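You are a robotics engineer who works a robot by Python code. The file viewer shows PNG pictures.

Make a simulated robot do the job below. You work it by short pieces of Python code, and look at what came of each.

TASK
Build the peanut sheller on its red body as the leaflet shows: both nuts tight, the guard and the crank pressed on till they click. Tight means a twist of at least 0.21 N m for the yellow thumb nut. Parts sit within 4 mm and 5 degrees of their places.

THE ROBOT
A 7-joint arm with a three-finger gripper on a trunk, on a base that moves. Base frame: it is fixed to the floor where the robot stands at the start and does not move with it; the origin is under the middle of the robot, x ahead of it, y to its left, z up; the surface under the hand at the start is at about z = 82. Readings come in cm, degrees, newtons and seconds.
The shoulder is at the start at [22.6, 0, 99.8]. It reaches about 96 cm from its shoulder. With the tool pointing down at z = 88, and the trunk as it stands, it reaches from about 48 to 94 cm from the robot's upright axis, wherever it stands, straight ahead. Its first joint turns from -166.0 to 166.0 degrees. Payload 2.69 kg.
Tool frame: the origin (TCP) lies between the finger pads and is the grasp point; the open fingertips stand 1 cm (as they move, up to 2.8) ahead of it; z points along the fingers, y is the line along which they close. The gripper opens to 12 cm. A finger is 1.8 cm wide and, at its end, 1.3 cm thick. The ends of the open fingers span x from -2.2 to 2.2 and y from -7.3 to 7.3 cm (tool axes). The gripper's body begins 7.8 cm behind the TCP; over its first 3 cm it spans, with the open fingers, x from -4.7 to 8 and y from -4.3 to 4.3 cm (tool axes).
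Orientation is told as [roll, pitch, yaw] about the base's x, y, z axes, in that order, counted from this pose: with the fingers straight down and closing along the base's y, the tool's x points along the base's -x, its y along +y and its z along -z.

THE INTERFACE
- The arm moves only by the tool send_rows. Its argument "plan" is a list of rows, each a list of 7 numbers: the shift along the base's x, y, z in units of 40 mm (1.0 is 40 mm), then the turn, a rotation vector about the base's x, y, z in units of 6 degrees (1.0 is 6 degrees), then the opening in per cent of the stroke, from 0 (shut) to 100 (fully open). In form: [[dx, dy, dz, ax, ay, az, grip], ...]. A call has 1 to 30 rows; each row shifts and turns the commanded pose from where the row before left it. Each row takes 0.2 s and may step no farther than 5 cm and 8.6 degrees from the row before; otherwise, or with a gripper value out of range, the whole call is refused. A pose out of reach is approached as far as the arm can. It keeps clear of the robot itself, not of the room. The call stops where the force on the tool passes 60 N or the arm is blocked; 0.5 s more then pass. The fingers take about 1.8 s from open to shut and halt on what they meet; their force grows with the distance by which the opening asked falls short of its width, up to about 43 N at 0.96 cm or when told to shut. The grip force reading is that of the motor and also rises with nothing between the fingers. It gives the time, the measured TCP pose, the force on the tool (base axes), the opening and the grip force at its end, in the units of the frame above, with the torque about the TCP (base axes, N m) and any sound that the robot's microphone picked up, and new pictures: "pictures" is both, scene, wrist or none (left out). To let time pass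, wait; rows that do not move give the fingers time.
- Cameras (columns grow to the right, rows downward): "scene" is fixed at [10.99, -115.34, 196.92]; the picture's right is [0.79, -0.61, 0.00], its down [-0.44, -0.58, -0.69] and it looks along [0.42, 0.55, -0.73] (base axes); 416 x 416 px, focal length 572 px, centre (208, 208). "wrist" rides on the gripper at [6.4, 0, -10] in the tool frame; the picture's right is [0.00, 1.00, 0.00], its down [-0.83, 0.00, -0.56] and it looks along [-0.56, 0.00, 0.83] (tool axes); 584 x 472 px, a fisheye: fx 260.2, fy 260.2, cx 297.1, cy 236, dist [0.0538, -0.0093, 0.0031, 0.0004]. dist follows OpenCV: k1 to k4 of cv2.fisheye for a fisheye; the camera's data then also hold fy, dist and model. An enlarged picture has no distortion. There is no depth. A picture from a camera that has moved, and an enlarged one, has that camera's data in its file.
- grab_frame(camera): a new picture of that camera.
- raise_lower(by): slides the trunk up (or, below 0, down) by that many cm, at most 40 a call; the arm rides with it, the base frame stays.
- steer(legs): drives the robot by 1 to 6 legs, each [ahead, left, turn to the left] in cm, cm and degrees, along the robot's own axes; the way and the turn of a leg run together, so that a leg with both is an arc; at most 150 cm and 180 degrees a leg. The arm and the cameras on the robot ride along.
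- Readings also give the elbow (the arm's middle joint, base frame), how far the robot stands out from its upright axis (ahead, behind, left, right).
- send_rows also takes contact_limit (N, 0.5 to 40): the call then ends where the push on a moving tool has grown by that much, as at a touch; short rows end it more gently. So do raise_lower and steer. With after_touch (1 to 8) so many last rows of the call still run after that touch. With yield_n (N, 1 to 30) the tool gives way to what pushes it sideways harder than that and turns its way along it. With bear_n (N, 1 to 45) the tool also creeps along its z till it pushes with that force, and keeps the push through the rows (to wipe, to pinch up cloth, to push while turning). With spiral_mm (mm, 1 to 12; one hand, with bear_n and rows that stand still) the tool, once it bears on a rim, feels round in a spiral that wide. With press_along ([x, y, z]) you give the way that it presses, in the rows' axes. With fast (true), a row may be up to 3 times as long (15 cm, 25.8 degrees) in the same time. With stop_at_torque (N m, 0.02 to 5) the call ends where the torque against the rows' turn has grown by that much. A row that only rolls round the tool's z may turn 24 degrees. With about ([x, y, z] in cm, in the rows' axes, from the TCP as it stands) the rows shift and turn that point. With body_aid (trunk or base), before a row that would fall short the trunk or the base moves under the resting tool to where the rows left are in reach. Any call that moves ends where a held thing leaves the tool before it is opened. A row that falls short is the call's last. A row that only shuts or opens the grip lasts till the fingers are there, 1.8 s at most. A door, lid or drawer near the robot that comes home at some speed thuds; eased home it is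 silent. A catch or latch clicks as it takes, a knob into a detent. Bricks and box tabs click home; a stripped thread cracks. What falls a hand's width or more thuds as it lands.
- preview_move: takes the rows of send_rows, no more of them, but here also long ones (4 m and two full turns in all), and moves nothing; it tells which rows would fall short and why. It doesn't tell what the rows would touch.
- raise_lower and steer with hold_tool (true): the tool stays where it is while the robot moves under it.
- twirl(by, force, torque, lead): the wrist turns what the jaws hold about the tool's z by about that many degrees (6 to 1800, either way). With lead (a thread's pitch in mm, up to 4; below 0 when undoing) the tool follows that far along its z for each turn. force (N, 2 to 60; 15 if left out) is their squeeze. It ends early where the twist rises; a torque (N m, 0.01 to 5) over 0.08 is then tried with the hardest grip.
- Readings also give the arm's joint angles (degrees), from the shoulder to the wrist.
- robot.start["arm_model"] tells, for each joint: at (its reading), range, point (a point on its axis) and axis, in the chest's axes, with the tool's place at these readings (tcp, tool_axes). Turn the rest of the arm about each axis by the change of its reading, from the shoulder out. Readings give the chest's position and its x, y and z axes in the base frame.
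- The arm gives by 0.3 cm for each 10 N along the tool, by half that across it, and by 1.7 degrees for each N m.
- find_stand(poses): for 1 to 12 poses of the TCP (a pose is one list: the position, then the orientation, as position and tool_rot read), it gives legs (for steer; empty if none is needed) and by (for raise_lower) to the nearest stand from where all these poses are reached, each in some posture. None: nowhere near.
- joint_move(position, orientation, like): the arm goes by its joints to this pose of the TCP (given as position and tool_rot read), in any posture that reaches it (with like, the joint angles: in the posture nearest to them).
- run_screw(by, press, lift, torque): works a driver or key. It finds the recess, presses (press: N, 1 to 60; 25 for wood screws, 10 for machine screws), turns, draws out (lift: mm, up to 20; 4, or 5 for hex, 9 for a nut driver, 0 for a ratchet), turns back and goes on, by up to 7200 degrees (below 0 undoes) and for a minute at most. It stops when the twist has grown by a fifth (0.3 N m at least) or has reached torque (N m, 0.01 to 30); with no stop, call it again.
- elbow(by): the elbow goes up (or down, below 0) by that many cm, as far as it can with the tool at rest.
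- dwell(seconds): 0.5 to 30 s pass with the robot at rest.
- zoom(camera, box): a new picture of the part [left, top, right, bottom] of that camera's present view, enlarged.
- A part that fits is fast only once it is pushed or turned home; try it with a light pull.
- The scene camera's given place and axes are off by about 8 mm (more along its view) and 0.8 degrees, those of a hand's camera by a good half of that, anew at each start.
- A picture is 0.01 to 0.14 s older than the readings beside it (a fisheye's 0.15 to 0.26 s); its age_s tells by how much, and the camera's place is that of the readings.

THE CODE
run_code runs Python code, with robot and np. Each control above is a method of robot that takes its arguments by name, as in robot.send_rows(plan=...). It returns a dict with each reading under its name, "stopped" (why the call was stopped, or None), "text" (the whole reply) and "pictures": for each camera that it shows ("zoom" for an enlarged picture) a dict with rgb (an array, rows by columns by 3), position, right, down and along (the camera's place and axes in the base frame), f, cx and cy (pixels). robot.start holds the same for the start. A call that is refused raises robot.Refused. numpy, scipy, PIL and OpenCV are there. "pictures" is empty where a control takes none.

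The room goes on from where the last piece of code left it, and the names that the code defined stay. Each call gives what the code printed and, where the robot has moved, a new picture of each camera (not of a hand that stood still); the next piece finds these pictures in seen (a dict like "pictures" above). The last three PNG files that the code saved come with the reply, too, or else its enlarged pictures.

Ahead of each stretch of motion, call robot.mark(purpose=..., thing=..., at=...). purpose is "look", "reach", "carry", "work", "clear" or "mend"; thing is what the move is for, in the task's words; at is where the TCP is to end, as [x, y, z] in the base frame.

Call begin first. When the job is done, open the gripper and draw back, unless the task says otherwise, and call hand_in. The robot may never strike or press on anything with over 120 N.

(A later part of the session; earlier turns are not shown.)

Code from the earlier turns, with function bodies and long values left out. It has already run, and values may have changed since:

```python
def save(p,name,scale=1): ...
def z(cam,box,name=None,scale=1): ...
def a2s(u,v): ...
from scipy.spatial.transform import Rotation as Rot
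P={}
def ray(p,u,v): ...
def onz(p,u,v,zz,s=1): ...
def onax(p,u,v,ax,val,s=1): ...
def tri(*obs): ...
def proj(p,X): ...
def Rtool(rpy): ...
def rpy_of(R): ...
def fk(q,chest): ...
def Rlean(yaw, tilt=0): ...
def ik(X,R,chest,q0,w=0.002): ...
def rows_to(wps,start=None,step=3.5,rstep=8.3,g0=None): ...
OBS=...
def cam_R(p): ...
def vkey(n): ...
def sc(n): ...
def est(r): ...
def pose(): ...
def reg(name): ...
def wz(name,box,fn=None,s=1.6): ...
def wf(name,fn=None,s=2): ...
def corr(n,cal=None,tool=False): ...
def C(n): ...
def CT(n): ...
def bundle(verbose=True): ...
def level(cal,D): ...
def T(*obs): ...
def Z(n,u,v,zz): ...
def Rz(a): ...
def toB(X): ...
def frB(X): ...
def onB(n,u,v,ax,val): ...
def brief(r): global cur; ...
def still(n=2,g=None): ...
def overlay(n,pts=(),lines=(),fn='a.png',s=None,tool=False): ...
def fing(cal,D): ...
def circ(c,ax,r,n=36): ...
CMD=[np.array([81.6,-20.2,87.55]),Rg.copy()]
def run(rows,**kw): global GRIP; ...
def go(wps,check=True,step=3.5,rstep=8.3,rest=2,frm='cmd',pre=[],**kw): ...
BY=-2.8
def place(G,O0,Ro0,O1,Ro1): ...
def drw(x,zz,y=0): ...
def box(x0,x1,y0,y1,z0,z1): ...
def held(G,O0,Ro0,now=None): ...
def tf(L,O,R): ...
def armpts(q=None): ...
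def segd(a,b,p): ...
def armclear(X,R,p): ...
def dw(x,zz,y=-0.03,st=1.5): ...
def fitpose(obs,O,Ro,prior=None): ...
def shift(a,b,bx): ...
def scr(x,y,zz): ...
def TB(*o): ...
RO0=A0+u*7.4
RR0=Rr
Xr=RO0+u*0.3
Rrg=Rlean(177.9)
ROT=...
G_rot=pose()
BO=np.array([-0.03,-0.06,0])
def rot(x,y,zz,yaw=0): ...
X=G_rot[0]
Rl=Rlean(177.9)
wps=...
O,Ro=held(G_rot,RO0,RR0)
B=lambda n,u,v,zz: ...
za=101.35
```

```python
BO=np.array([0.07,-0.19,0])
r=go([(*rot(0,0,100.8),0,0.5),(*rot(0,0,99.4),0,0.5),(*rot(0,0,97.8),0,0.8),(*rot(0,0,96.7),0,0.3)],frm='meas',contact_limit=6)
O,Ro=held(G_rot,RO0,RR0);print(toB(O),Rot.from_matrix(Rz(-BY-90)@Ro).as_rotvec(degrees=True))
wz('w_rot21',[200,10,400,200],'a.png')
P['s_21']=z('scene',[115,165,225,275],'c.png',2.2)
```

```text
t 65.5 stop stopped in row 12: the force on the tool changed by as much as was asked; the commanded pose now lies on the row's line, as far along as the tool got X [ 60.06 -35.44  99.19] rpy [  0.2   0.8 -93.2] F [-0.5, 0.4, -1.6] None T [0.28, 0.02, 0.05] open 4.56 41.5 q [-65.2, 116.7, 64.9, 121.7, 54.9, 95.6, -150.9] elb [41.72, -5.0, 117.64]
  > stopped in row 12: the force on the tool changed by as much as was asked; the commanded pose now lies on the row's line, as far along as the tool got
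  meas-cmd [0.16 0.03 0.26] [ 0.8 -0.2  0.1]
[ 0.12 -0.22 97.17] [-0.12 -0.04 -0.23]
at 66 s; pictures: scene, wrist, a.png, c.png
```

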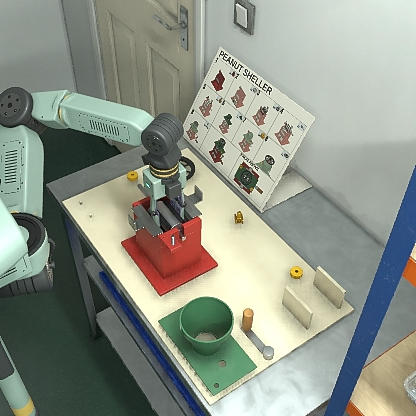

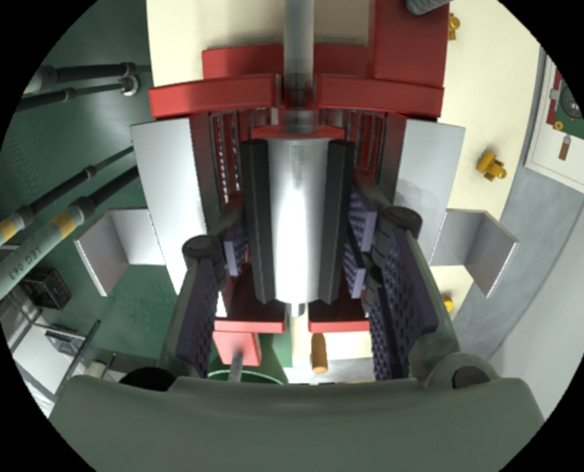

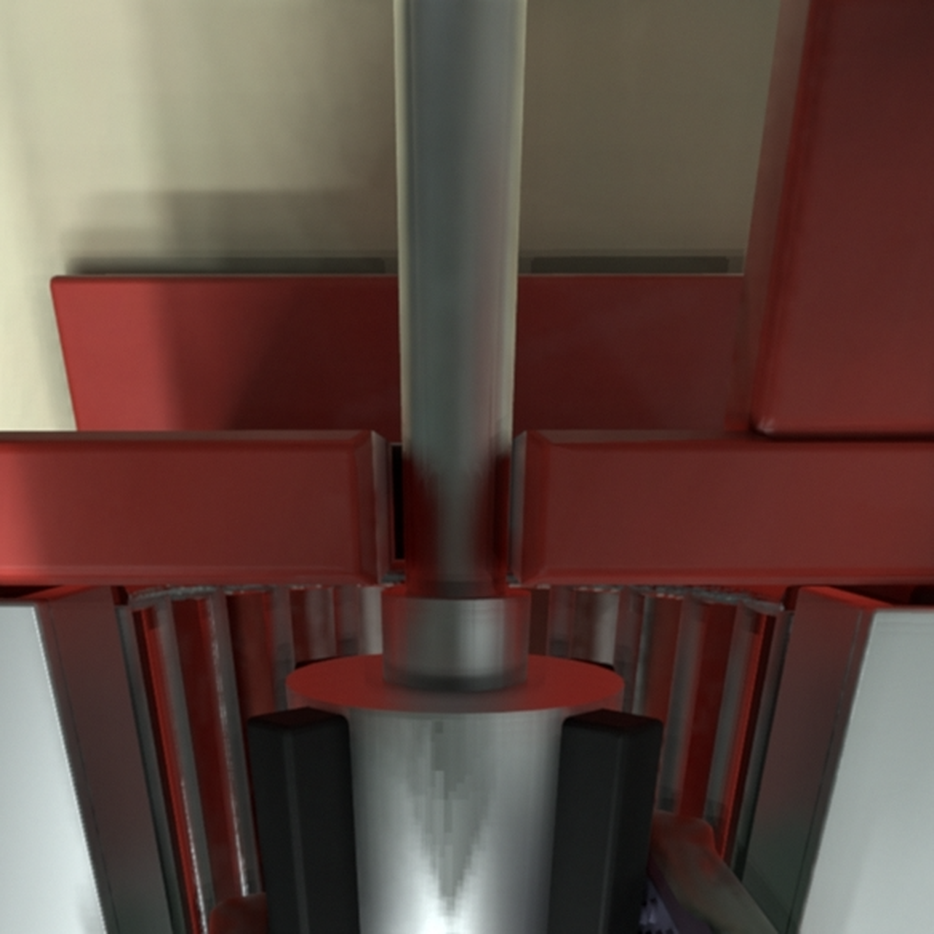

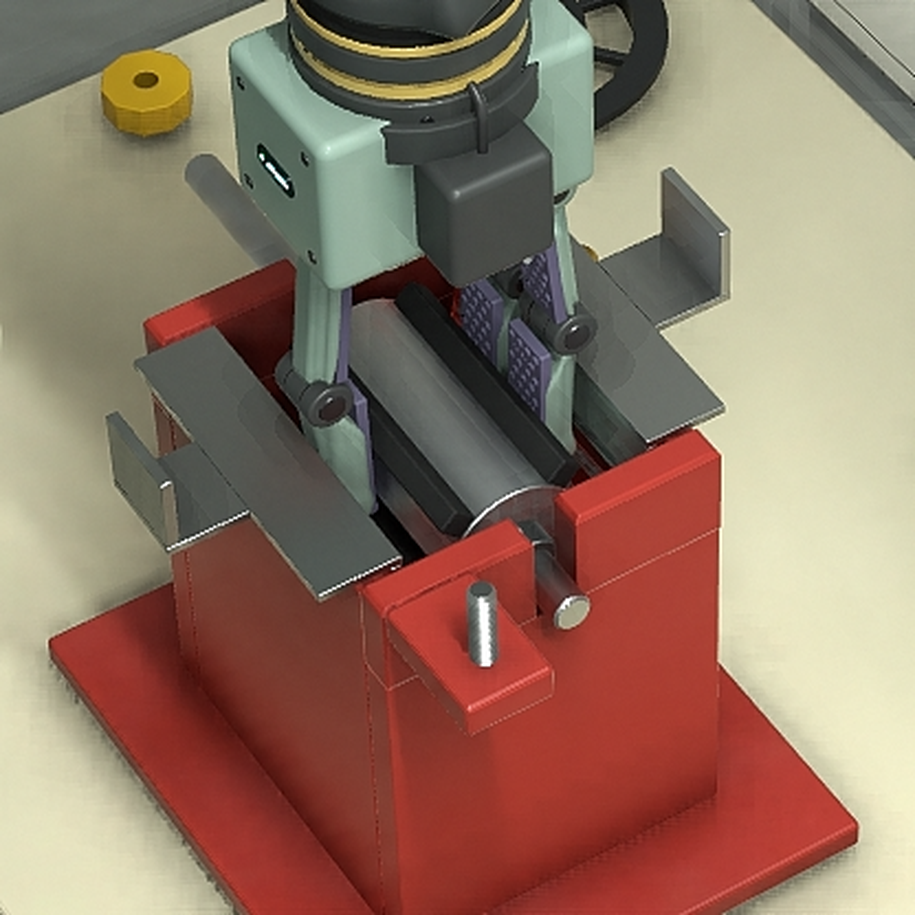

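```python
OBS['studP']+=[('w_stud20',429,414),('w_b17',288,795)]
OBS['studM']+=[('w_rot20b',135,684),('w_body13',597,437)]
OBS['blk1']+=[('w_stud20',665,495)]
OBS['blk2']+=[('w_blk20',598,585)]
OBS['nut1']+=[('w_body18',72,385)]
OBS['nut2']+=[('w_scr11',218,499),('w_scr13',224,192)]
OBS['lidhP']+=[('w_body13',692,219)]
OBS['lidhM']+=[('w_lid11',447,279)]
OBS['lid+-']+=[('w_lid11',144,223)]
OBS['lid--']+=[('w_lid11',537,223)]
OBS['lid++']+=[('w_body13',644,291)]
OBS['pegB']+=[('w_rot18',308,699)]
PT=bundle()
print(toB(PT['studP']),toB(PT['studM']))
b2={'B+i':((314,556),(525,376)),'B+o':((290,593),(502,356)),'B-i':((521,731),(301,615)),'B-o':((497,767),(279,598)),'A+o':((432,350),(645,467)),'A+i':((408,389),(622,450)),'A-o':((644,538),(419,699)),'A-i':((619,576),(397,683))}
Q={k:T(('w_blk4',*a),('w_blk20',*b)) for k,(a,b) in b2.items()}
for k,v in Q.items(): print(k,v)
print('bottom',T(('w_blk4',267,606),('w_blk20',411,331)),T(('w_blk4',469,772),('w_blk20',199,565)))
v=sum(Q[a+'+'+b][0]-Q[a+'-'+b][0] for a in 'AB' for b in 'io')/4;print('plate dir',np.degrees(np.arctan2(v[1],v[0])),np.linalg.norm(v),'gap',np.linalg.norm(Q['A+i'][0]-Q['B+i'][0]),'outer',np.linalg.norm(Q['A+o'][0]-Q['B+o'][0]))
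zt=np.mean([q[0][2] for q in Q.values()])
b1=[Z('w_stud20',u_,v_,zt) for u_,v_ in ((529,437),(552,434),(523,672),(500,676),(657,408),(680,406),(642,649),(619,652))];print(b1)
v=b1[1]-b1[2]+b1[0]-b1[3]+b1[5]-b1[6]+b1[4]-b1[7];print('blk1 dir',np.degrees(np.arctan2(v[1],v[0])),np.mean(b1,0))
```

```text
w [-0.08 -0.06  0.03  0.21  0.16 -0.44] +- [0.02 0.02 0.15 0.03 0.04 0.06]
s [-0.2   0.06  0.18  0.78  0.14 -1.11] cost 87.84540813578658 204
t12.8 [-0.06  0.    0.04 -0.   -0.02 -0.03]
t33.5 [-0.02 -0.03  0.03 -0.02  0.03 -0.01]
t42.6 [ 0.01  0.06 -0.01  0.02  0.02  0.02]
t49.3 [-0.02  0.04  0.03  0.01 -0.01  0.03]
t53.0 [ 0.01 -0.03 -0.02 -0.01 -0.01 -0.  ]
t62.3 [-0.04  0.07 -0.04 -0.02  0.08  0.05]
w0 [ 0.02 -0.01  0.   -0.02 -0.02  0.01]
w1 [ 0.01 -0.08 -0.06  0.01  0.02 -0.02]
w2 [-0.68 -0.7   0.19 -0.04 -0.18 -5.14]
w3 [-0.12 -0.26  0.05 -0.15 -0.02 -1.33]
w4 [ 0.09 -0.03  0.03 -0.02 -0.03 -0.01]
studP [ 64.38 -26.24 102.6 ] [0.02 0.02 0.15]
studM [ 55.53 -44.82 102.58] [0.02 0.02 0.15]
nut1 [67.69 -5.41 85.09] [0.03 0.04 0.14]
nut2 [ 81.95 -59.33  85.09] [0.04 0.04 0.14]
blk1 [ 73.69 -23.06  87.16] [0.03 0.03 0.14]
blk2 [ 81.82 -36.81  87.15] [0.03 0.03 0.14]
lidhP [ 56.22 -52.93  85.22] [0.03 0.03 0.16]
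lidhM [ 47.63 -71.66  85.15] [0.04 0.04 0.15]
lidHP [ 52.1  -56.22  85.11] [0.03 0.03 0.16]
lid-+ [ 46.5  -51.14  85.11] [0.03 0.03 0.15]
lid++ [ 58.02 -51.51  85.13] [0.03 0.03 0.16]
lid-- [ 45.81 -73.05  85.13] [0.05 0.04 0.15]
lid+- [ 57.36 -73.43  85.14] [0.04 0.04 0.16]
bp-+ [ 52.03 -25.23  84.51] [0.05 0.05 0.16]
bp-- [ 51.12 -45.04  84.5 ] [0.04 0.04 0.18]
bp+- [ 67.85 -45.8   84.66] [0.04 0.04 0.16]
bp++ [ 68.81 -26.    84.58] [0.04 0.04 0.16]
scrNo+ [ 72.32 -62.65  90.44] [0.04 0.04 0.15]
scrNi+ [ 74.89 -62.73  90.48] [0.04 0.04 0.15]
scrFi+ [ 82.88 -62.98  90.45] [0.04 0.04 0.15]
scrFo+ [ 85.45 -63.09  90.47] [0.04 0.04 0.15]
slotP_in+ [ 60.92 -29.95  96.67] [0.04 0.12 0.2 ]
slotP_in- [ 59.53 -29.87  96.64] [0.04 0.11 0.19]
slotM_out+ [ 60.33 -42.26  96.84] [0.03 0.04 0.16]
pegA [ 50.52 -11.75  84.2 ] [0.04 0.05 0.16]
pegB [50.68 -5.7  84.2 ] [0.04 0.04 0.15]
mat++ [88.7  -3.05 83.25] [0.05 0.08 0.16]
lblA [ 65.67 -31.3   92.89] [0.04 0.03 0.15]
lblB [ 65.62 -31.3   95.84] [0.04 0.03 0.15]
lintP [ 65.63 -30.33  89.99] [0.04 0.03 0.15]
seamP [ 65.6  -30.31  96.59] [0.04 0.03 0.15]
  res scrNo+ w_scr1 [-2.81  2.3 ]
  res scrNi+ w_scr4 [ 3.14 -0.48]
[  3.98   9.44 102.6 ] [ -3.95  -9.55 102.58]
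B+i (array([ 81.88, -35.35,  85.25]), [0.0, 0.0])
B+o (array([ 81.6 , -35.16,  85.24]), [0.01, 0.01])
B-i (array([ 80.55, -37.56,  85.26]), [0.01, 0.01])
B-o (array([ 80.26, -37.37,  85.28]), [0.01, 0.01])
A+o (array([ 83.37, -36.24,  85.25]), [0.01, 0.01])
A+i (array([ 83.1 , -36.07,  85.23]), [0.01, 0.01])
A-o (array([ 82.04, -38.45,  85.27]), [0.01, 0.01])
A-i (array([ 81.75, -38.28,  85.27]), [0.01, 0.01])
bottom (array([ 81.59, -35.16,  83.95]), [0.01, 0.01]) (array([ 80.25, -37.39,  83.97]), [0.0, 0.0])
plate dir 58.81752205257082 2.5833626342424307 gap 1.4167568598739855 outer 2.073499457439053
[array([ 72.56, -21.95,  85.26]), array([ 72.87, -21.93,  85.26]), array([ 73.18, -24.47,  85.26]), array([ 72.85, -24.5 ,  85.26]), array([ 74.27, -21.72,  85.26]), array([ 74.59, -21.72,  85.26]), array([ 74.9 , -24.27,  85.26]), array([ 74.56, -24.29,  85.26])]
blk1 dir 96.74025980719898 [ 73.72 -23.11  85.26]
at 66 s; pictures: none, as the robot has not moved
```

```python
bc=(PT['studP']+PT['studM'])/2
v=PT['studP']-PT['studM'];print(bc,np.degrees(np.arctan2(v[1],v[0]))-np.degrees(np.arctan2(9.5,4.0)))
X,R=pose()
robot.mark(purpose='clear',thing='rotor',at=list(map(float,X+[0,0,7])))
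run(rows_to([(X+[-0.05,0,-0.05],R,0)],start=(X,R))+still(1,42)+still(1,42))
Xb1=np.array([73.70,-23.08,88.25]);Rb1=Rlean(276.7)
X=CMD[0].copy()
go([(X+[0,0,4],None,42,1.5),(X+[0,0,6.5],None,42,2.5)],rest=0)
robot.mark(purpose='reach',thing='bearing block',at=list(map(float,Xb1)))
go([([67,-28.5,106.3],Rlean(272),35),([73,-23.5,102],Rb1,28),(Xb1+[0,0,4.5],Rb1,25)],rest=3)
wf('w22')
wz('w_blk22',[240,110,360,240],'a.png')
P['s_22']=z('scene',[115,165,225,275],'c.png',2.2)
```

```text
[ 59.96 -35.53 102.59] -2.625598522416766
t 66.4 stop None X [ 59.95 -35.44  99.16] rpy [  0.3   0.8 -93.2] F [-0.3, -1.0, 0.5] [0.48, -0.9, 0.85] T [-0.03, -0.03, 0.0] open 4.76 0.1 q [-65.3, 116.7, 64.8, 121.8, 54.9, 95.5, -150.9] elb [41.72, -5.0, 117.64]
  meas-cmd [-0.06 -0.    0.03] [-0.  -0.1 -0. ]
t 67.7 stop None X [ 59.88 -35.32 105.8 ] rpy [  0.3   0.8 -93.1] F [-0.7, 0.3, -0.4] None T [0.01, 0.04, 0.02] open 5.0 0.1 q [-65.4, 121.0, 59.0, 114.1, 49.2, 101.6, -148.5] elb [40.98, -6.22, 120.29]
  meas-cmd [-0.13  0.12  0.17] [-0.  -0.   0.1]
t 70.1 stop None X [ 73.72 -23.15  92.54] rpy [ -0.2  -0.  -83.2] F [0.3, -0.1, 0.6] [0.46, -0.03, -0.55] T [0.0, 0.02, -0.01] open 2.95 0.1 q [-63.6, 108.0, 81.0, 100.3, 70.4, 95.4, -135.8] elb [43.99, -3.2, 111.62]
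  meas-cmd [ 0.02 -0.07 -0.21] [-0.   0.2  0.1]
at 70 s; pictures: scene, wrist, a.png, c.png
```

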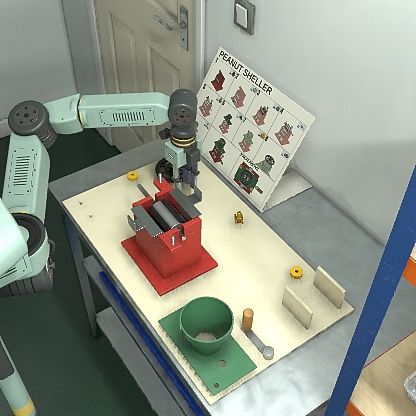

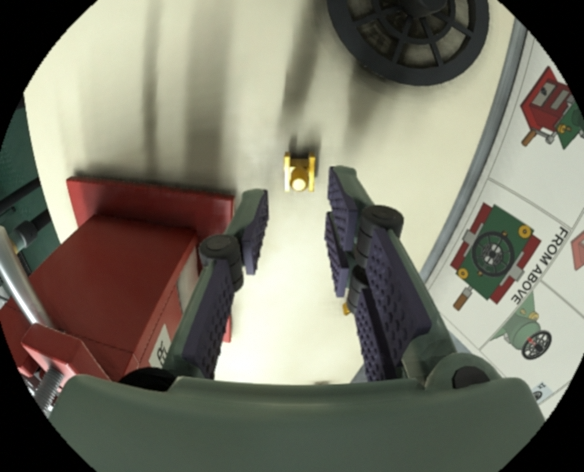

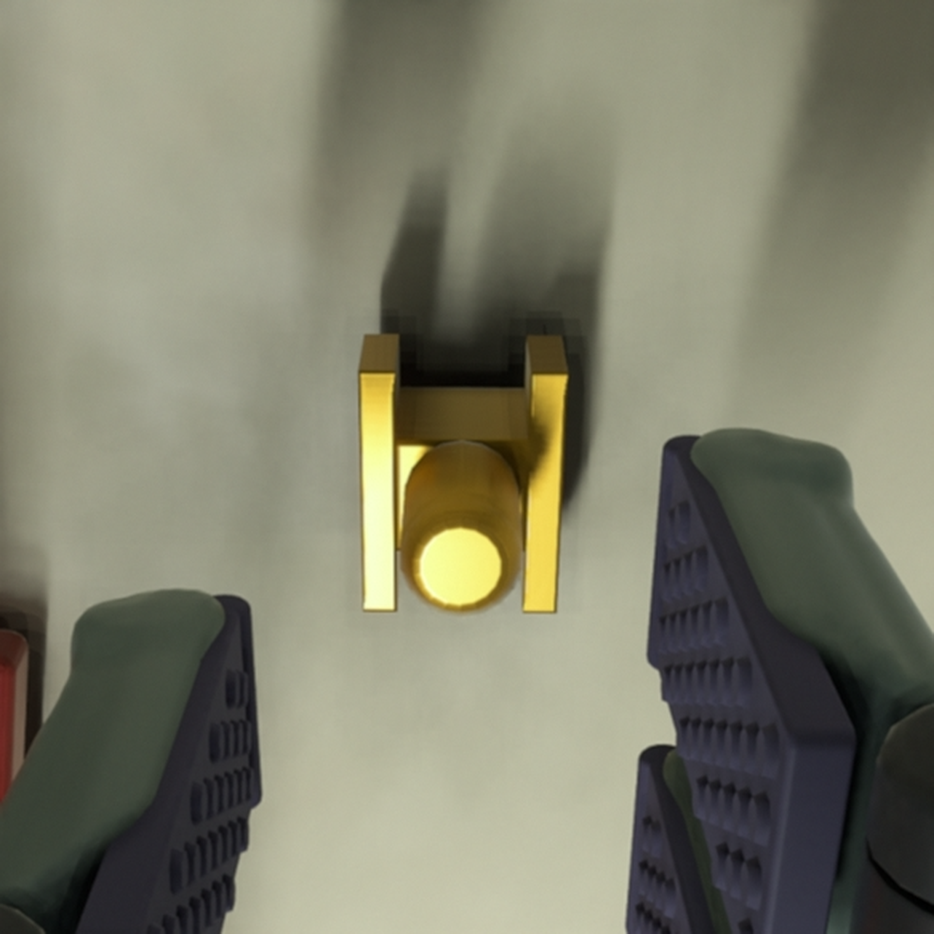

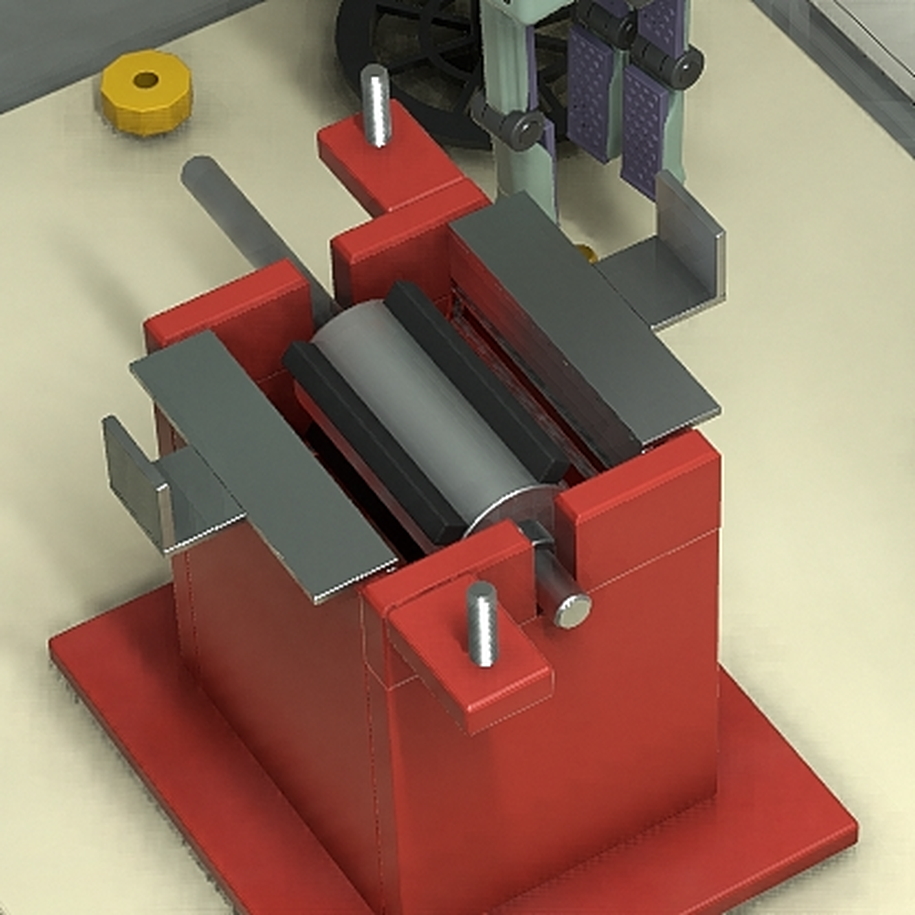

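```python
# block frame: origin at plate-top centre, x along the plates
def blkpose(n,corners,zt=85.26):
    c=np.array([Z(n,u_,v_,zt) for u_,v_ in corners]) # order: left far, right far, right near, left near (outer corners)
    v=c[0]-c[3]+c[1]-c[2];print(c,np.linalg.norm(v)/2,np.linalg.norm(c[0]-c[1]))
    return c.mean(0),np.degrees(np.arctan2(v[1],v[0]))
K1,a1=blkpose('w_blk22',[(359,373),(568,374),(556,611),(363,610)]);print(K1,a1,Z('w_blk22',460,566,87.16))
Xb1=np.array([K1[0],K1[1],88.3])
go([(Xb1+[0,0,1.5],Rb1,20,2),(Xb1,Rb1,17,1)],frm='meas',contact_limit=6,rest=0)
run(still(1,0)+still(2,0))
G_b1=pose()
wz('w_blk23',[240,160,360,280],'a.png')
```

```text
[[ 72.62 -22.04  85.26]
 [ 74.69 -21.78  85.26]
 [ 74.99 -24.32  85.26]
 [ 72.91 -24.58  85.26]] 2.5563250747123534 2.091140748639068
[ 73.8  -23.18  85.26] 96.57420486221605 [ 73.78 -23.17  87.16]
t 72.2 stop None X [ 73.8  -23.06  88.52] rpy [  0.1   0.1 -83.2] F [0.3, -0.1, 0.2] None T [-0.01, -0.04, 0.0] open 2.0 0.2 q [-63.8, 104.7, 83.8, 102.8, 74.4, 92.6, -137.0] elb [44.17, -2.65, 109.56]
  meas-cmd [0.03 0.06 0.01] [0.1 0.1 0.2]
t 73.6 stop None X [ 73.83 -23.06  88.5 ] rpy [  0.2   0.  -83.2] F [-1.2, -0.8, 0.1] [-0.16, 0.03, 0.15] T [0.05, 0.03, 0.02] open 1.01 43.3 q [-63.8, 104.7, 83.8, 102.8, 74.4, 92.5, -137.0] elb [44.17, -2.65, 109.56]
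  meas-cmd [ 0.05  0.05 -0.01] [0.  0.  0.2]
at 74 s; pictures: scene, wrist, a.png
```

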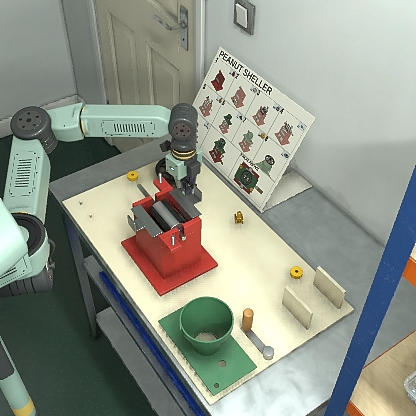

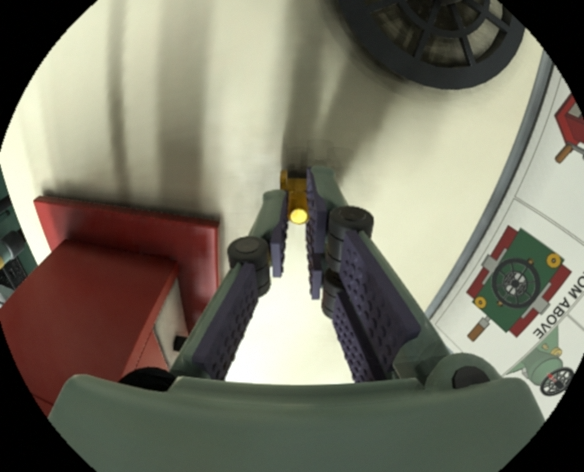

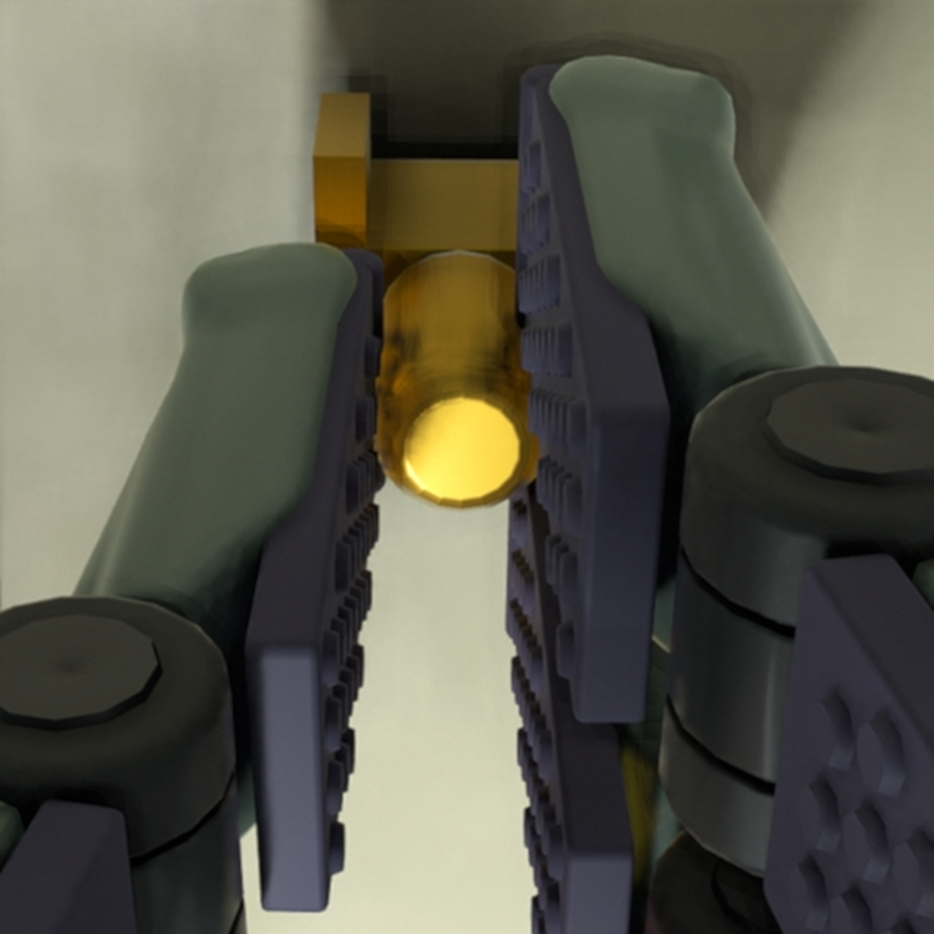

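```python
ob=[('w_blk23',463,449,[0,0,1.9]),('w_blk23',314,155,[1.28,1.04,0]),('w_blk23',369,155,[1.28,.71,0]),('w_blk23',320,93,[1.28,1.04,-1.3]),('w_blk23',370,93,[1.28,.71,-1.3])]
K1f,RK1=fitpose(ob,K1,Rz(a1),prior=[.2,.2,.03,1,1,5])
print(G_b1[1].T@(K1f-G_b1[0]))
BY=-2.7
def blk(G,K,RK,side,zz,dx=0,dy=0): return place(G,K,RK,frB([dx,side*6.15+dy,zz]),Rz(BY))
robot.mark(purpose='carry',thing='bearing block',at=list(map(float,blk(G_b1,K1f,RK1,1,99.8)[0])))
X=G_b1[0]
Xe,Re=blk(G_b1,K1f,RK1,1,102.5,0,-0.07)
go([(X+[0,0,2],None,0,1),(X+[0,-0.5,11],Rlean(255),0),([70,-26.5,107.5],Rlean(222),0),([63,-29.5,108.6],Rlean(186),0),(Xe+[0,0,1.5],Re,0,2),(Xe,Re,0,1)],rest=3)
wz('w_blk24',[220,110,380,270],'a.png')
P['s_24']=z('scene',[135,165,195,225],'c.png',2.2)
```

```text
fit [ 0.08  0.09  0.01 -0.04  1.07 -1.63] rms 1.35
[-0.05  0.04  3.23]
t 77.9 stop None X [ 60.2  -29.32 105.72] rpy [  1.3  -0.1 179.2] F [0.3, -1.1, -0.1] [-0.03, -0.32, -0.82] T [0.0, 0.0, 0.0] open 1.01 43.1 q [-69.9, 112.1, 55.8, 113.3, 53.3, 108.2, -56.1] elb [39.47, -2.58, 115.62]
  meas-cmd [-0.1   0.03 -0.01] [-0.1  0.   0.1]
at 78 s; pictures: scene, wrist, a.png, c.png
```

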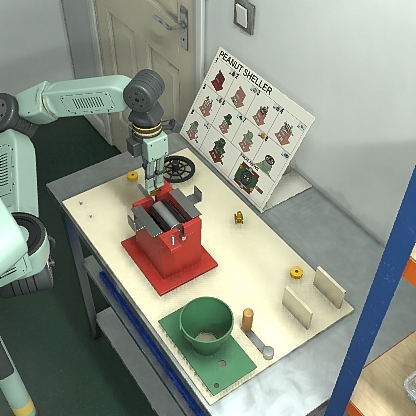

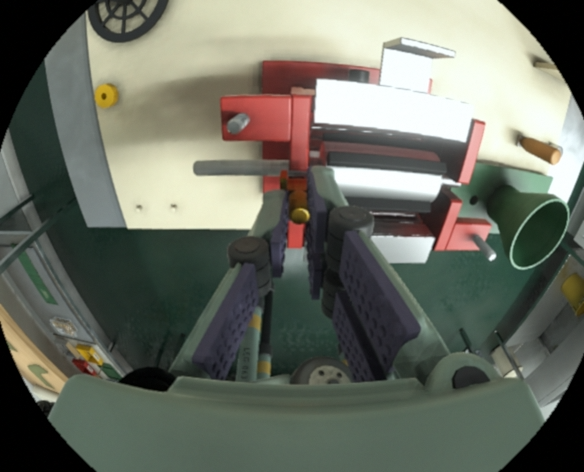

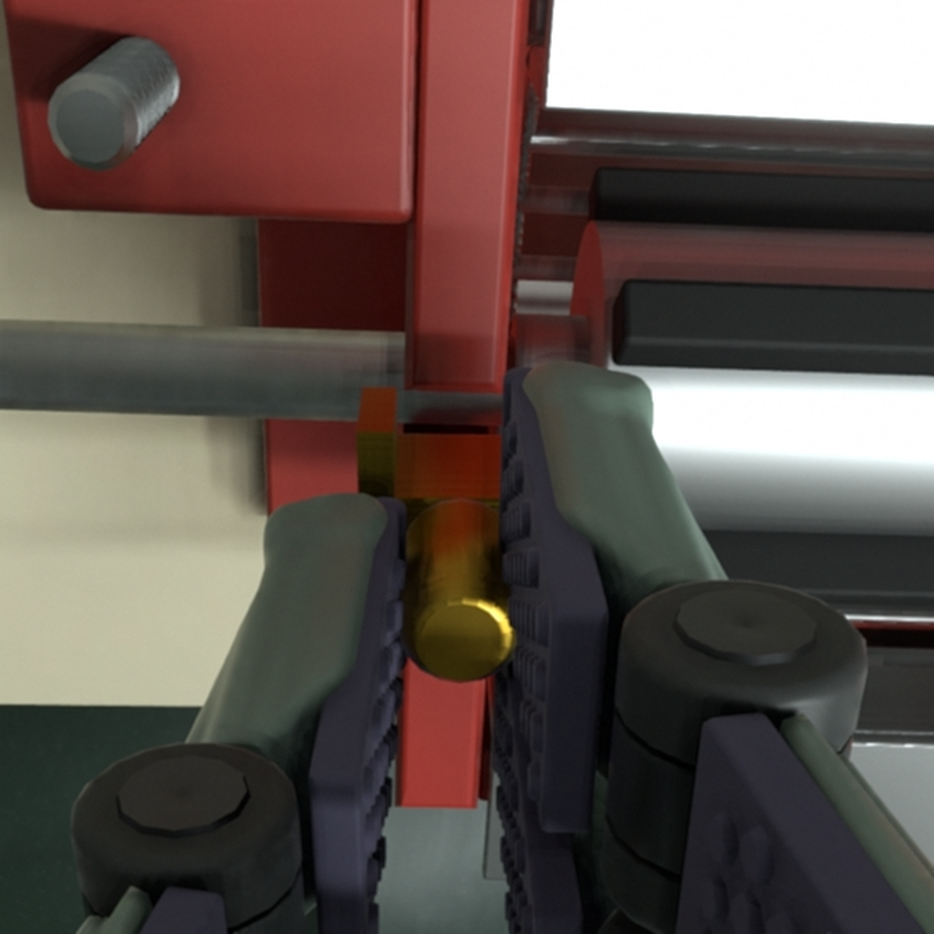

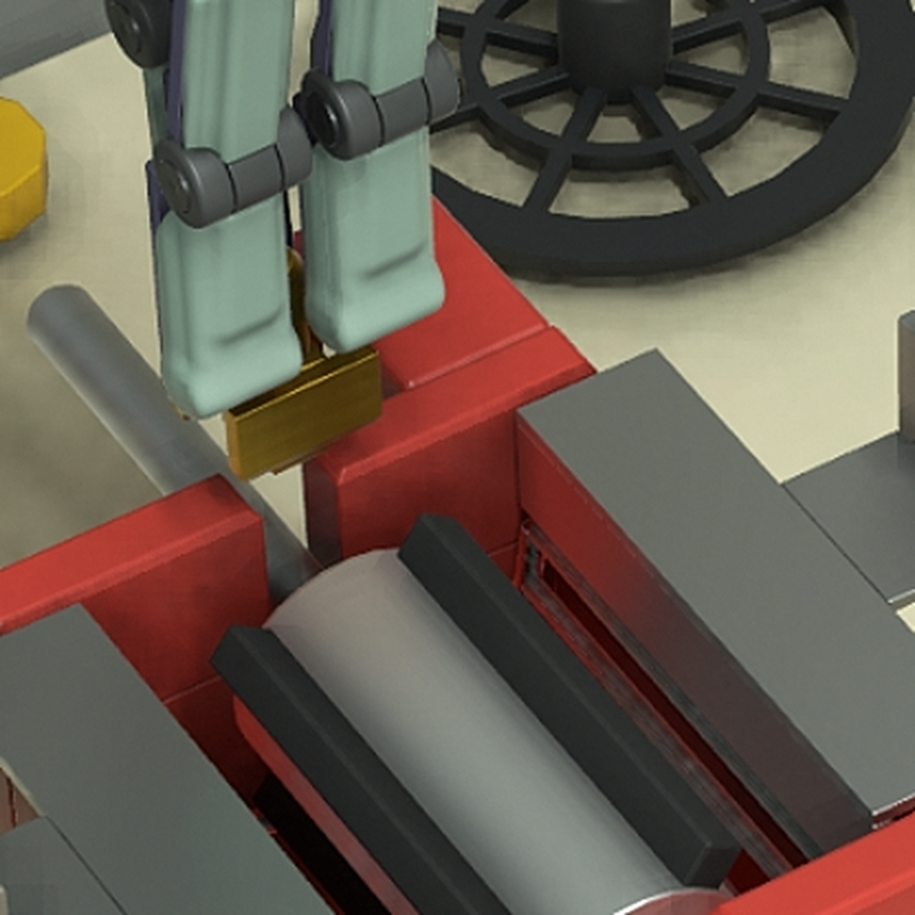

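```python
print('wall',B('w_blk24',405,390,99.7),B('w_blk24',503,391,99.7),B('w_blk24',418,5,99.7),B('w_blk24',529,5,99.7),B('w_blk24',396,806,99.7),B('w_blk24',478,807,99.7))
print('stud',B('w_blk24',90,127,102.6))
O,Ro=held(G_b1,K1f,RK1);print(toB(O),Rot.from_matrix(Rz(-BY)@Ro).as_rotvec(degrees=True))
ob=[('w_blk24',463,638,[0,0,1.9]),('w_blk24',358,432,[1.28,1.04,0]),('w_blk24',395,432,[1.28,.71,0]),('w_blk24',362,389,[1.28,1.04,-1.3]),('w_blk24',396,389,[1.28,.71,-1.3]),('s_24',233,424,[-1.28,-1.04,0]),('s_24',381,359,[1.28,-1.04,0]),('s_24',241,481,[-1.28,-1.04,-1.3]),('s_24',382,417,[1.28,-1.04,-1.3])]
O2,Ro2=fitpose(ob,O,Ro,prior=[.2,.2,.05,1,1,5]);print(toB(O2),Rot.from_matrix(Rz(-BY)@Ro2).as_rotvec(degrees=True))
print('scene slot',onB('s_24',263,518,1,5.55),onB('s_24',338,483,1,5.55))
print('collar',B('w_blk24',513,316,97.2),B('w_blk24',587,318,97.2),'shaft',B('w_blk24',300,328,97.2),B('w_blk24',300,420,97.2))
```

```text
wall [ 0.64  6.7  99.7 ] [ 0.66  5.53 99.7 ] [ 4.71  6.66 99.7 ] [ 4.75  5.52 99.7 ] [-5.53  6.68 99.7 ] [-5.51  5.5  99.7 ]
stud [  3.93   9.52 102.6 ]
[ -0.1    6.1  102.49] [-0.1   0.03  0.06]
fit [ 0.04 -0.03  0.05 -0.5   0.17  1.75] rms 1.0
[ -0.06   6.07 102.54] [-0.61  0.18  1.8 ]
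scene slot [-0.68  5.55 99.66] [ 0.69  5.55 99.7 ]
collar [ 0.82  5.27 97.2 ] [ 0.83  4.28 97.2 ] shaft [ 0.56  8.12 97.2 ] [-0.73  8.15 97.2 ]
at 78 s; pictures: none, as the robot has not moved
```

```python
G=pose()
def bt(zz,st): return (*blk(G,O2,Ro2,1,zz,-0.03,-0.05),0,st)
r=go([bt(102.0,0.3),bt(100.8,0.3),bt(99.4,0.3)],frm='meas',contact_limit=4)
O,Ro=held(G,O2,Ro2);print(toB(O),Rot.from_matrix(Rz(-BY)@Ro).as_rotvec(degrees=True))
wz('w_blk25',[220,110,380,270],'a.png')
P['s_25']=z('scene',[135,165,195,225],'c.png',2.2)
```

```text
t 80.7 stop stopped in row 12: the force on the tool changed by as much as was asked; the commanded pose now lies on the row's line, as far along as the tool got X [ 60.26 -29.36 103.03] rpy [  0.9   0.2 177.4] F [-0.3, 0.0, 0.8] None T [0.04, 0.01, 0.03] open 1.01 43.0 q [-70.2, 109.9, 57.8, 117.0, 55.9, 106.1, -55.3] elb [39.6, -1.9, 113.95]
  > stopped in row 12: the force on the tool changed by as much as was asked; the commanded pose now lies on the row's line, as far along as the tool got
  meas-cmd [-0.06 -0.    0.44] [-0.3 -0.1  0. ]
[ 0.02  6.05 99.85] [-0.18 -0.11 -0.02]
at 81 s; pictures: scene, wrist, a.png, c.png
```

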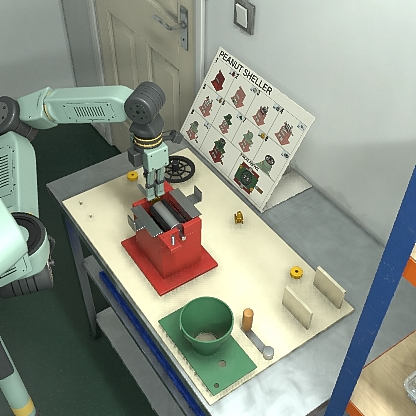

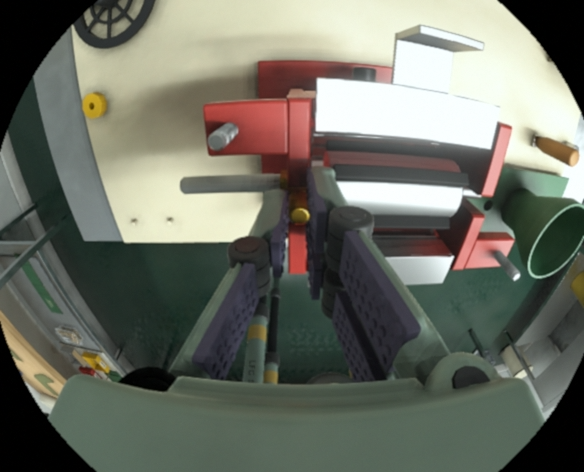

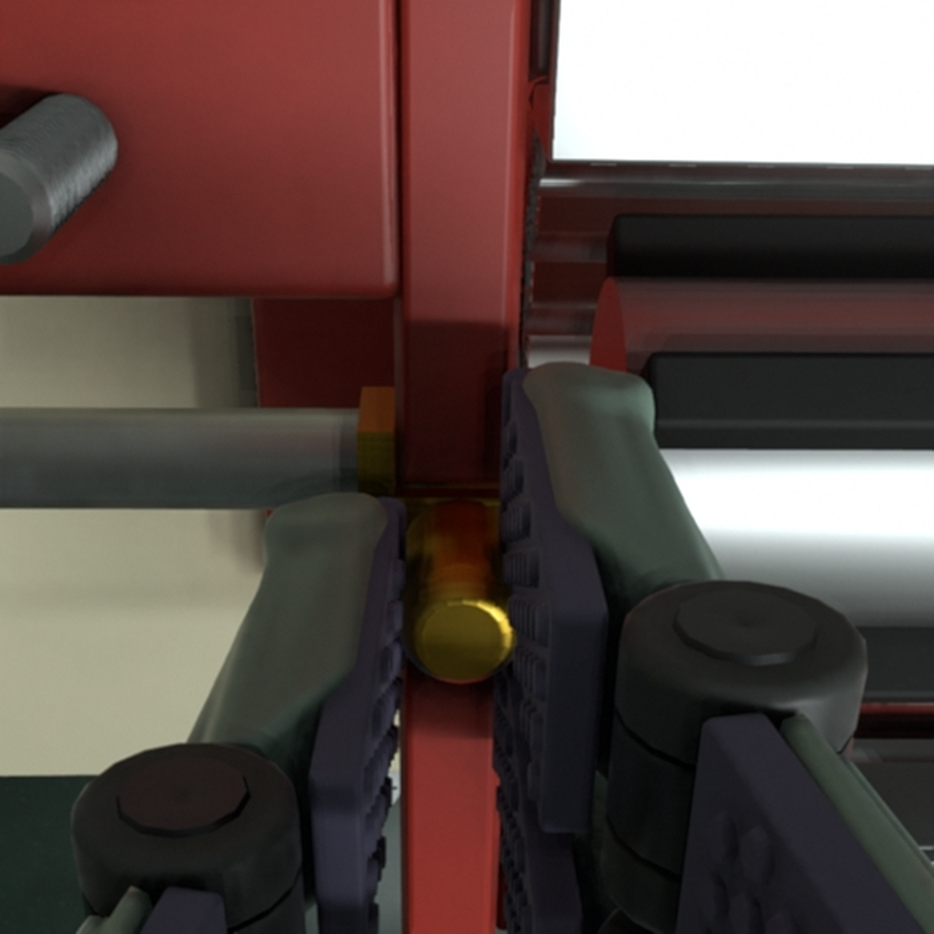

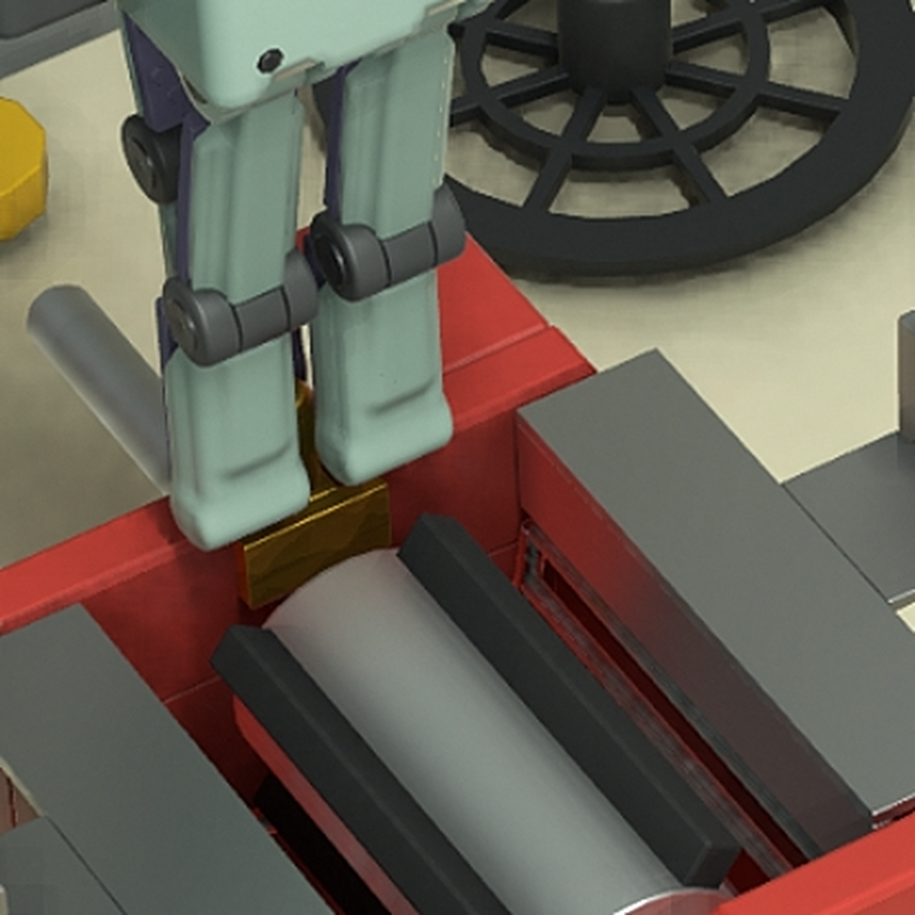

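```python
X,R=pose()
robot.mark(purpose='clear',thing='bearing block',at=list(map(float,X+[0,0,4])))
run(still(1,19))
Xb2=np.array([81.82,-36.81,88.3]);Rb2=Rlean(238.8)
robot.mark(purpose='reach',thing='bearing block',at=list(map(float,Xb2)))
go([(X+[0,0,3],None,20,1.5),([66,-31.5,107.8],Rlean(195),22),([77,-35.5,105.5],Rlean(225),25),([81.5,-36.7,99],Rb2,25),(Xb2+[0,0,4.5],Rb2,25)],rest=3)
wf('w26')
wz('w_blk26',[240,110,360,240],'a.png')
P['s_26']=z('scene',[135,165,195,225],'c.png',2.2)
```

```text
t 81.5 stop None X [ 60.24 -29.36 103.01] rpy [  0.9   0.2 177.4] F [0.2, 0.5, 0.2] [0.11, 0.0, 0.02] T [0.0, -0.01, -0.01] open 2.33 0.1 q [-70.2, 109.9, 57.8, 117.1, 55.9, 106.1, -55.4] elb [39.6, -1.9, 113.95]
  meas-cmd [-0.02 -0.   -0.02] [0. 0. 0.]
t 85.0 stop None X [ 81.66 -36.55  92.55] rpy [  -0.1   -0.2 -121.1] F [-0.5, -0.6, 0.5] [0.06, -0.11, -0.08] T [0.0, -0.02, -0.02] open 2.97 0.0 q [-39.0, 109.3, 87.7, 83.0, 70.9, 94.6, -104.0] elb [54.35, -13.77, 112.4]
  meas-cmd [-0.16  0.26 -0.25] [-0.1  0.2  0.1]
at 85 s; pictures: scene, wrist, a.png, c.png
```

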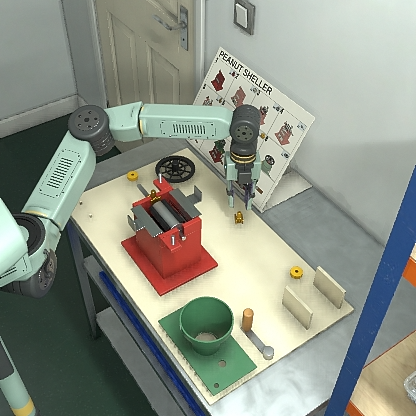

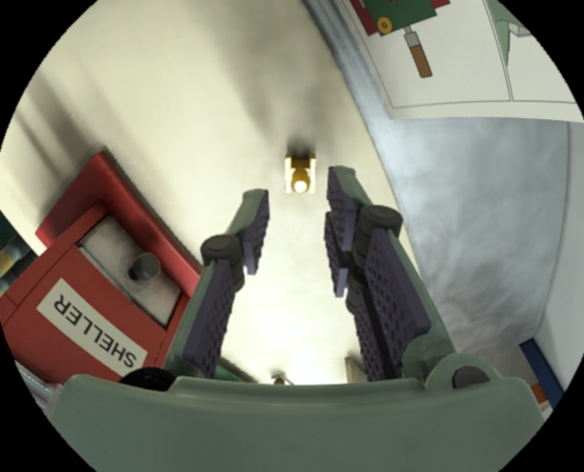

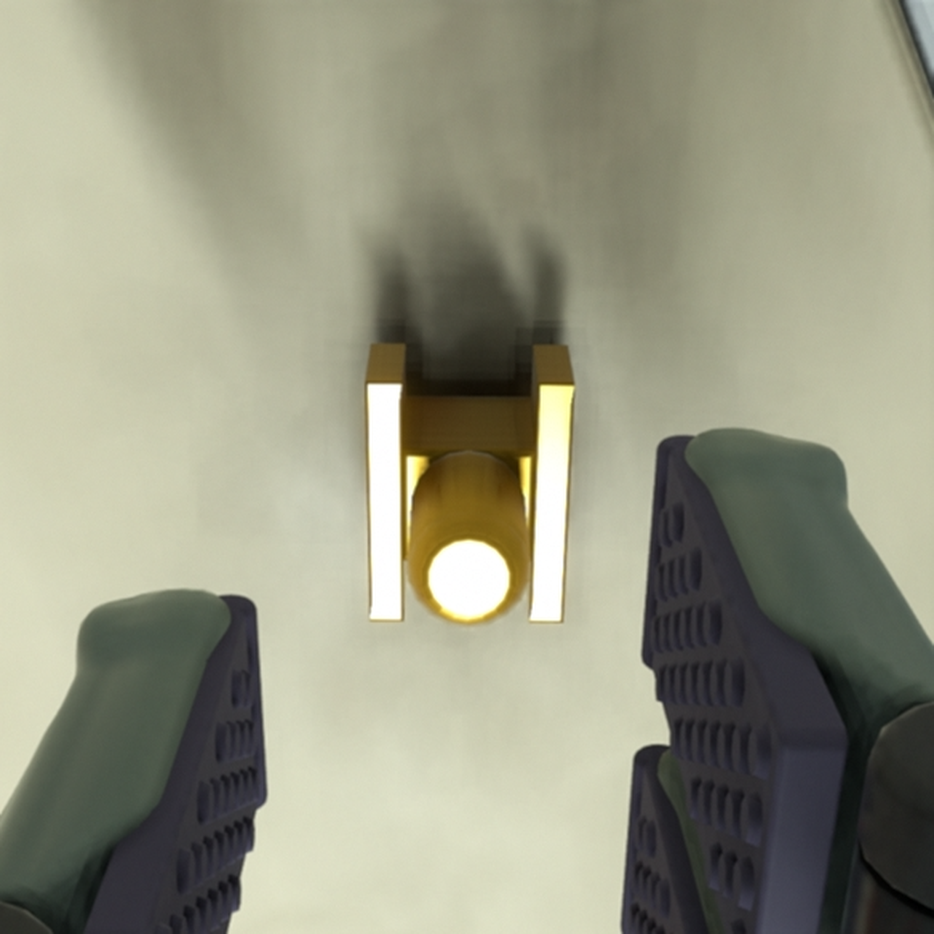

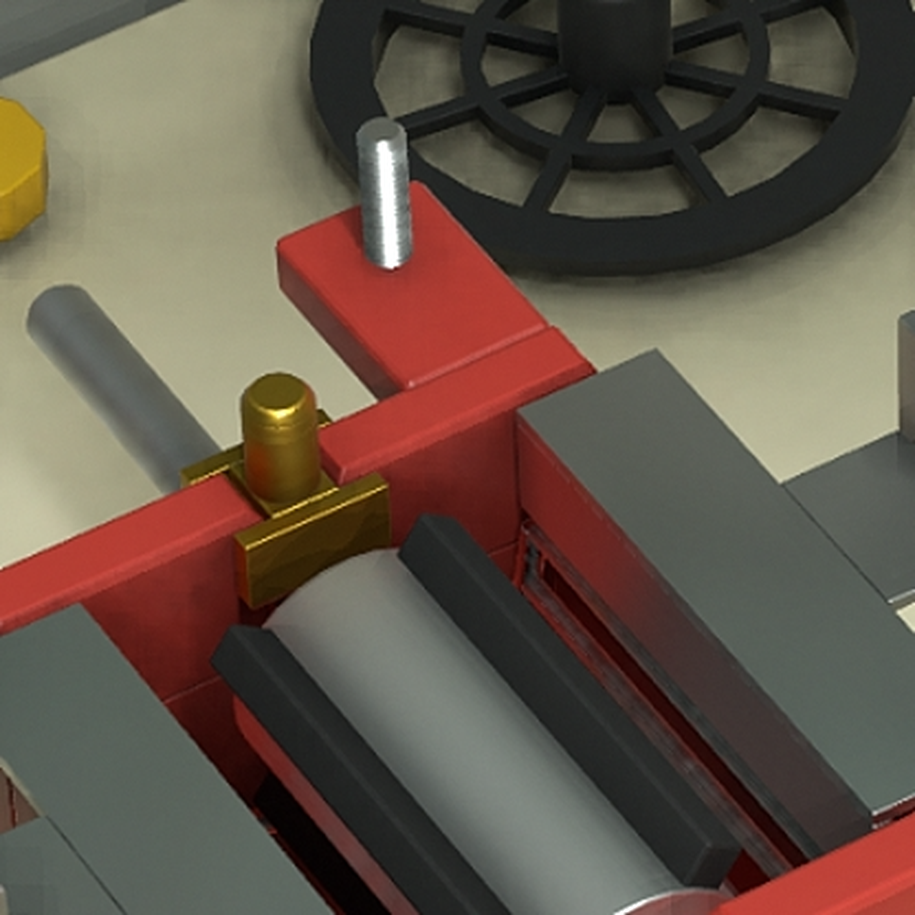

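```python
wz('w_drw26',[10,140,230,380],'b.png')
K2,a2=blkpose('w_blk26',[(365,383),(575,385),(563,623),(369,621)]);print(K2,a2,Z('w_blk26',468,579,87.16))
Xb2=np.array([K2[0],K2[1],88.4])+[0.04,-0.06,0]
go([(Xb2+[0,0,1.5],Rb2,20,2),(Xb2,Rb2,17,1)],contact_limit=6,rest=0)
run(still(1,0)+still(2,0))
G_b2=pose()
wz('w_blk27',[240,160,360,280],'a.png')
```

```text
[[ 81.46 -35.14  85.26]
 [ 83.27 -36.23  85.26]
 [ 81.93 -38.45  85.26]
 [ 80.12 -37.35  85.26]] 2.5915960141541245 2.109787752928492
[ 81.69 -36.79  85.26] 58.79949463772619 [ 81.69 -36.78  87.16]
t 87.1 stop None X [ 81.66 -36.86  88.23] rpy [  -0.2   -0.2 -121.1] F [0.3, -0.2, 0.8] None T [-0.01, 0.02, 0.01] open 2.0 0.2 q [-39.2, 106.5, 90.4, 85.7, 73.3, 91.0, -105.5] elb [54.63, -13.17, 110.65]
  meas-cmd [-0.07 -0.01 -0.17] [-0.1  0.3  0.1]
t 88.5 stop None X [ 81.66 -36.86  88.23] rpy [  -0.2   -0.2 -121.1] F [0.3, 0.4, 0.2] [-0.06, 0.09, 0.11] T [0.0, 0.0, -0.02] open 1.13 42.9 q [-39.2, 106.5, 90.4, 85.7, 73.3, 91.0, -105.5] elb [54.63, -13.17, 110.65]
  meas-cmd [-0.08 -0.   -0.17] [-0.1  0.3  0.1]
at 89 s; pictures: scene, wrist, b.png, a.png
```

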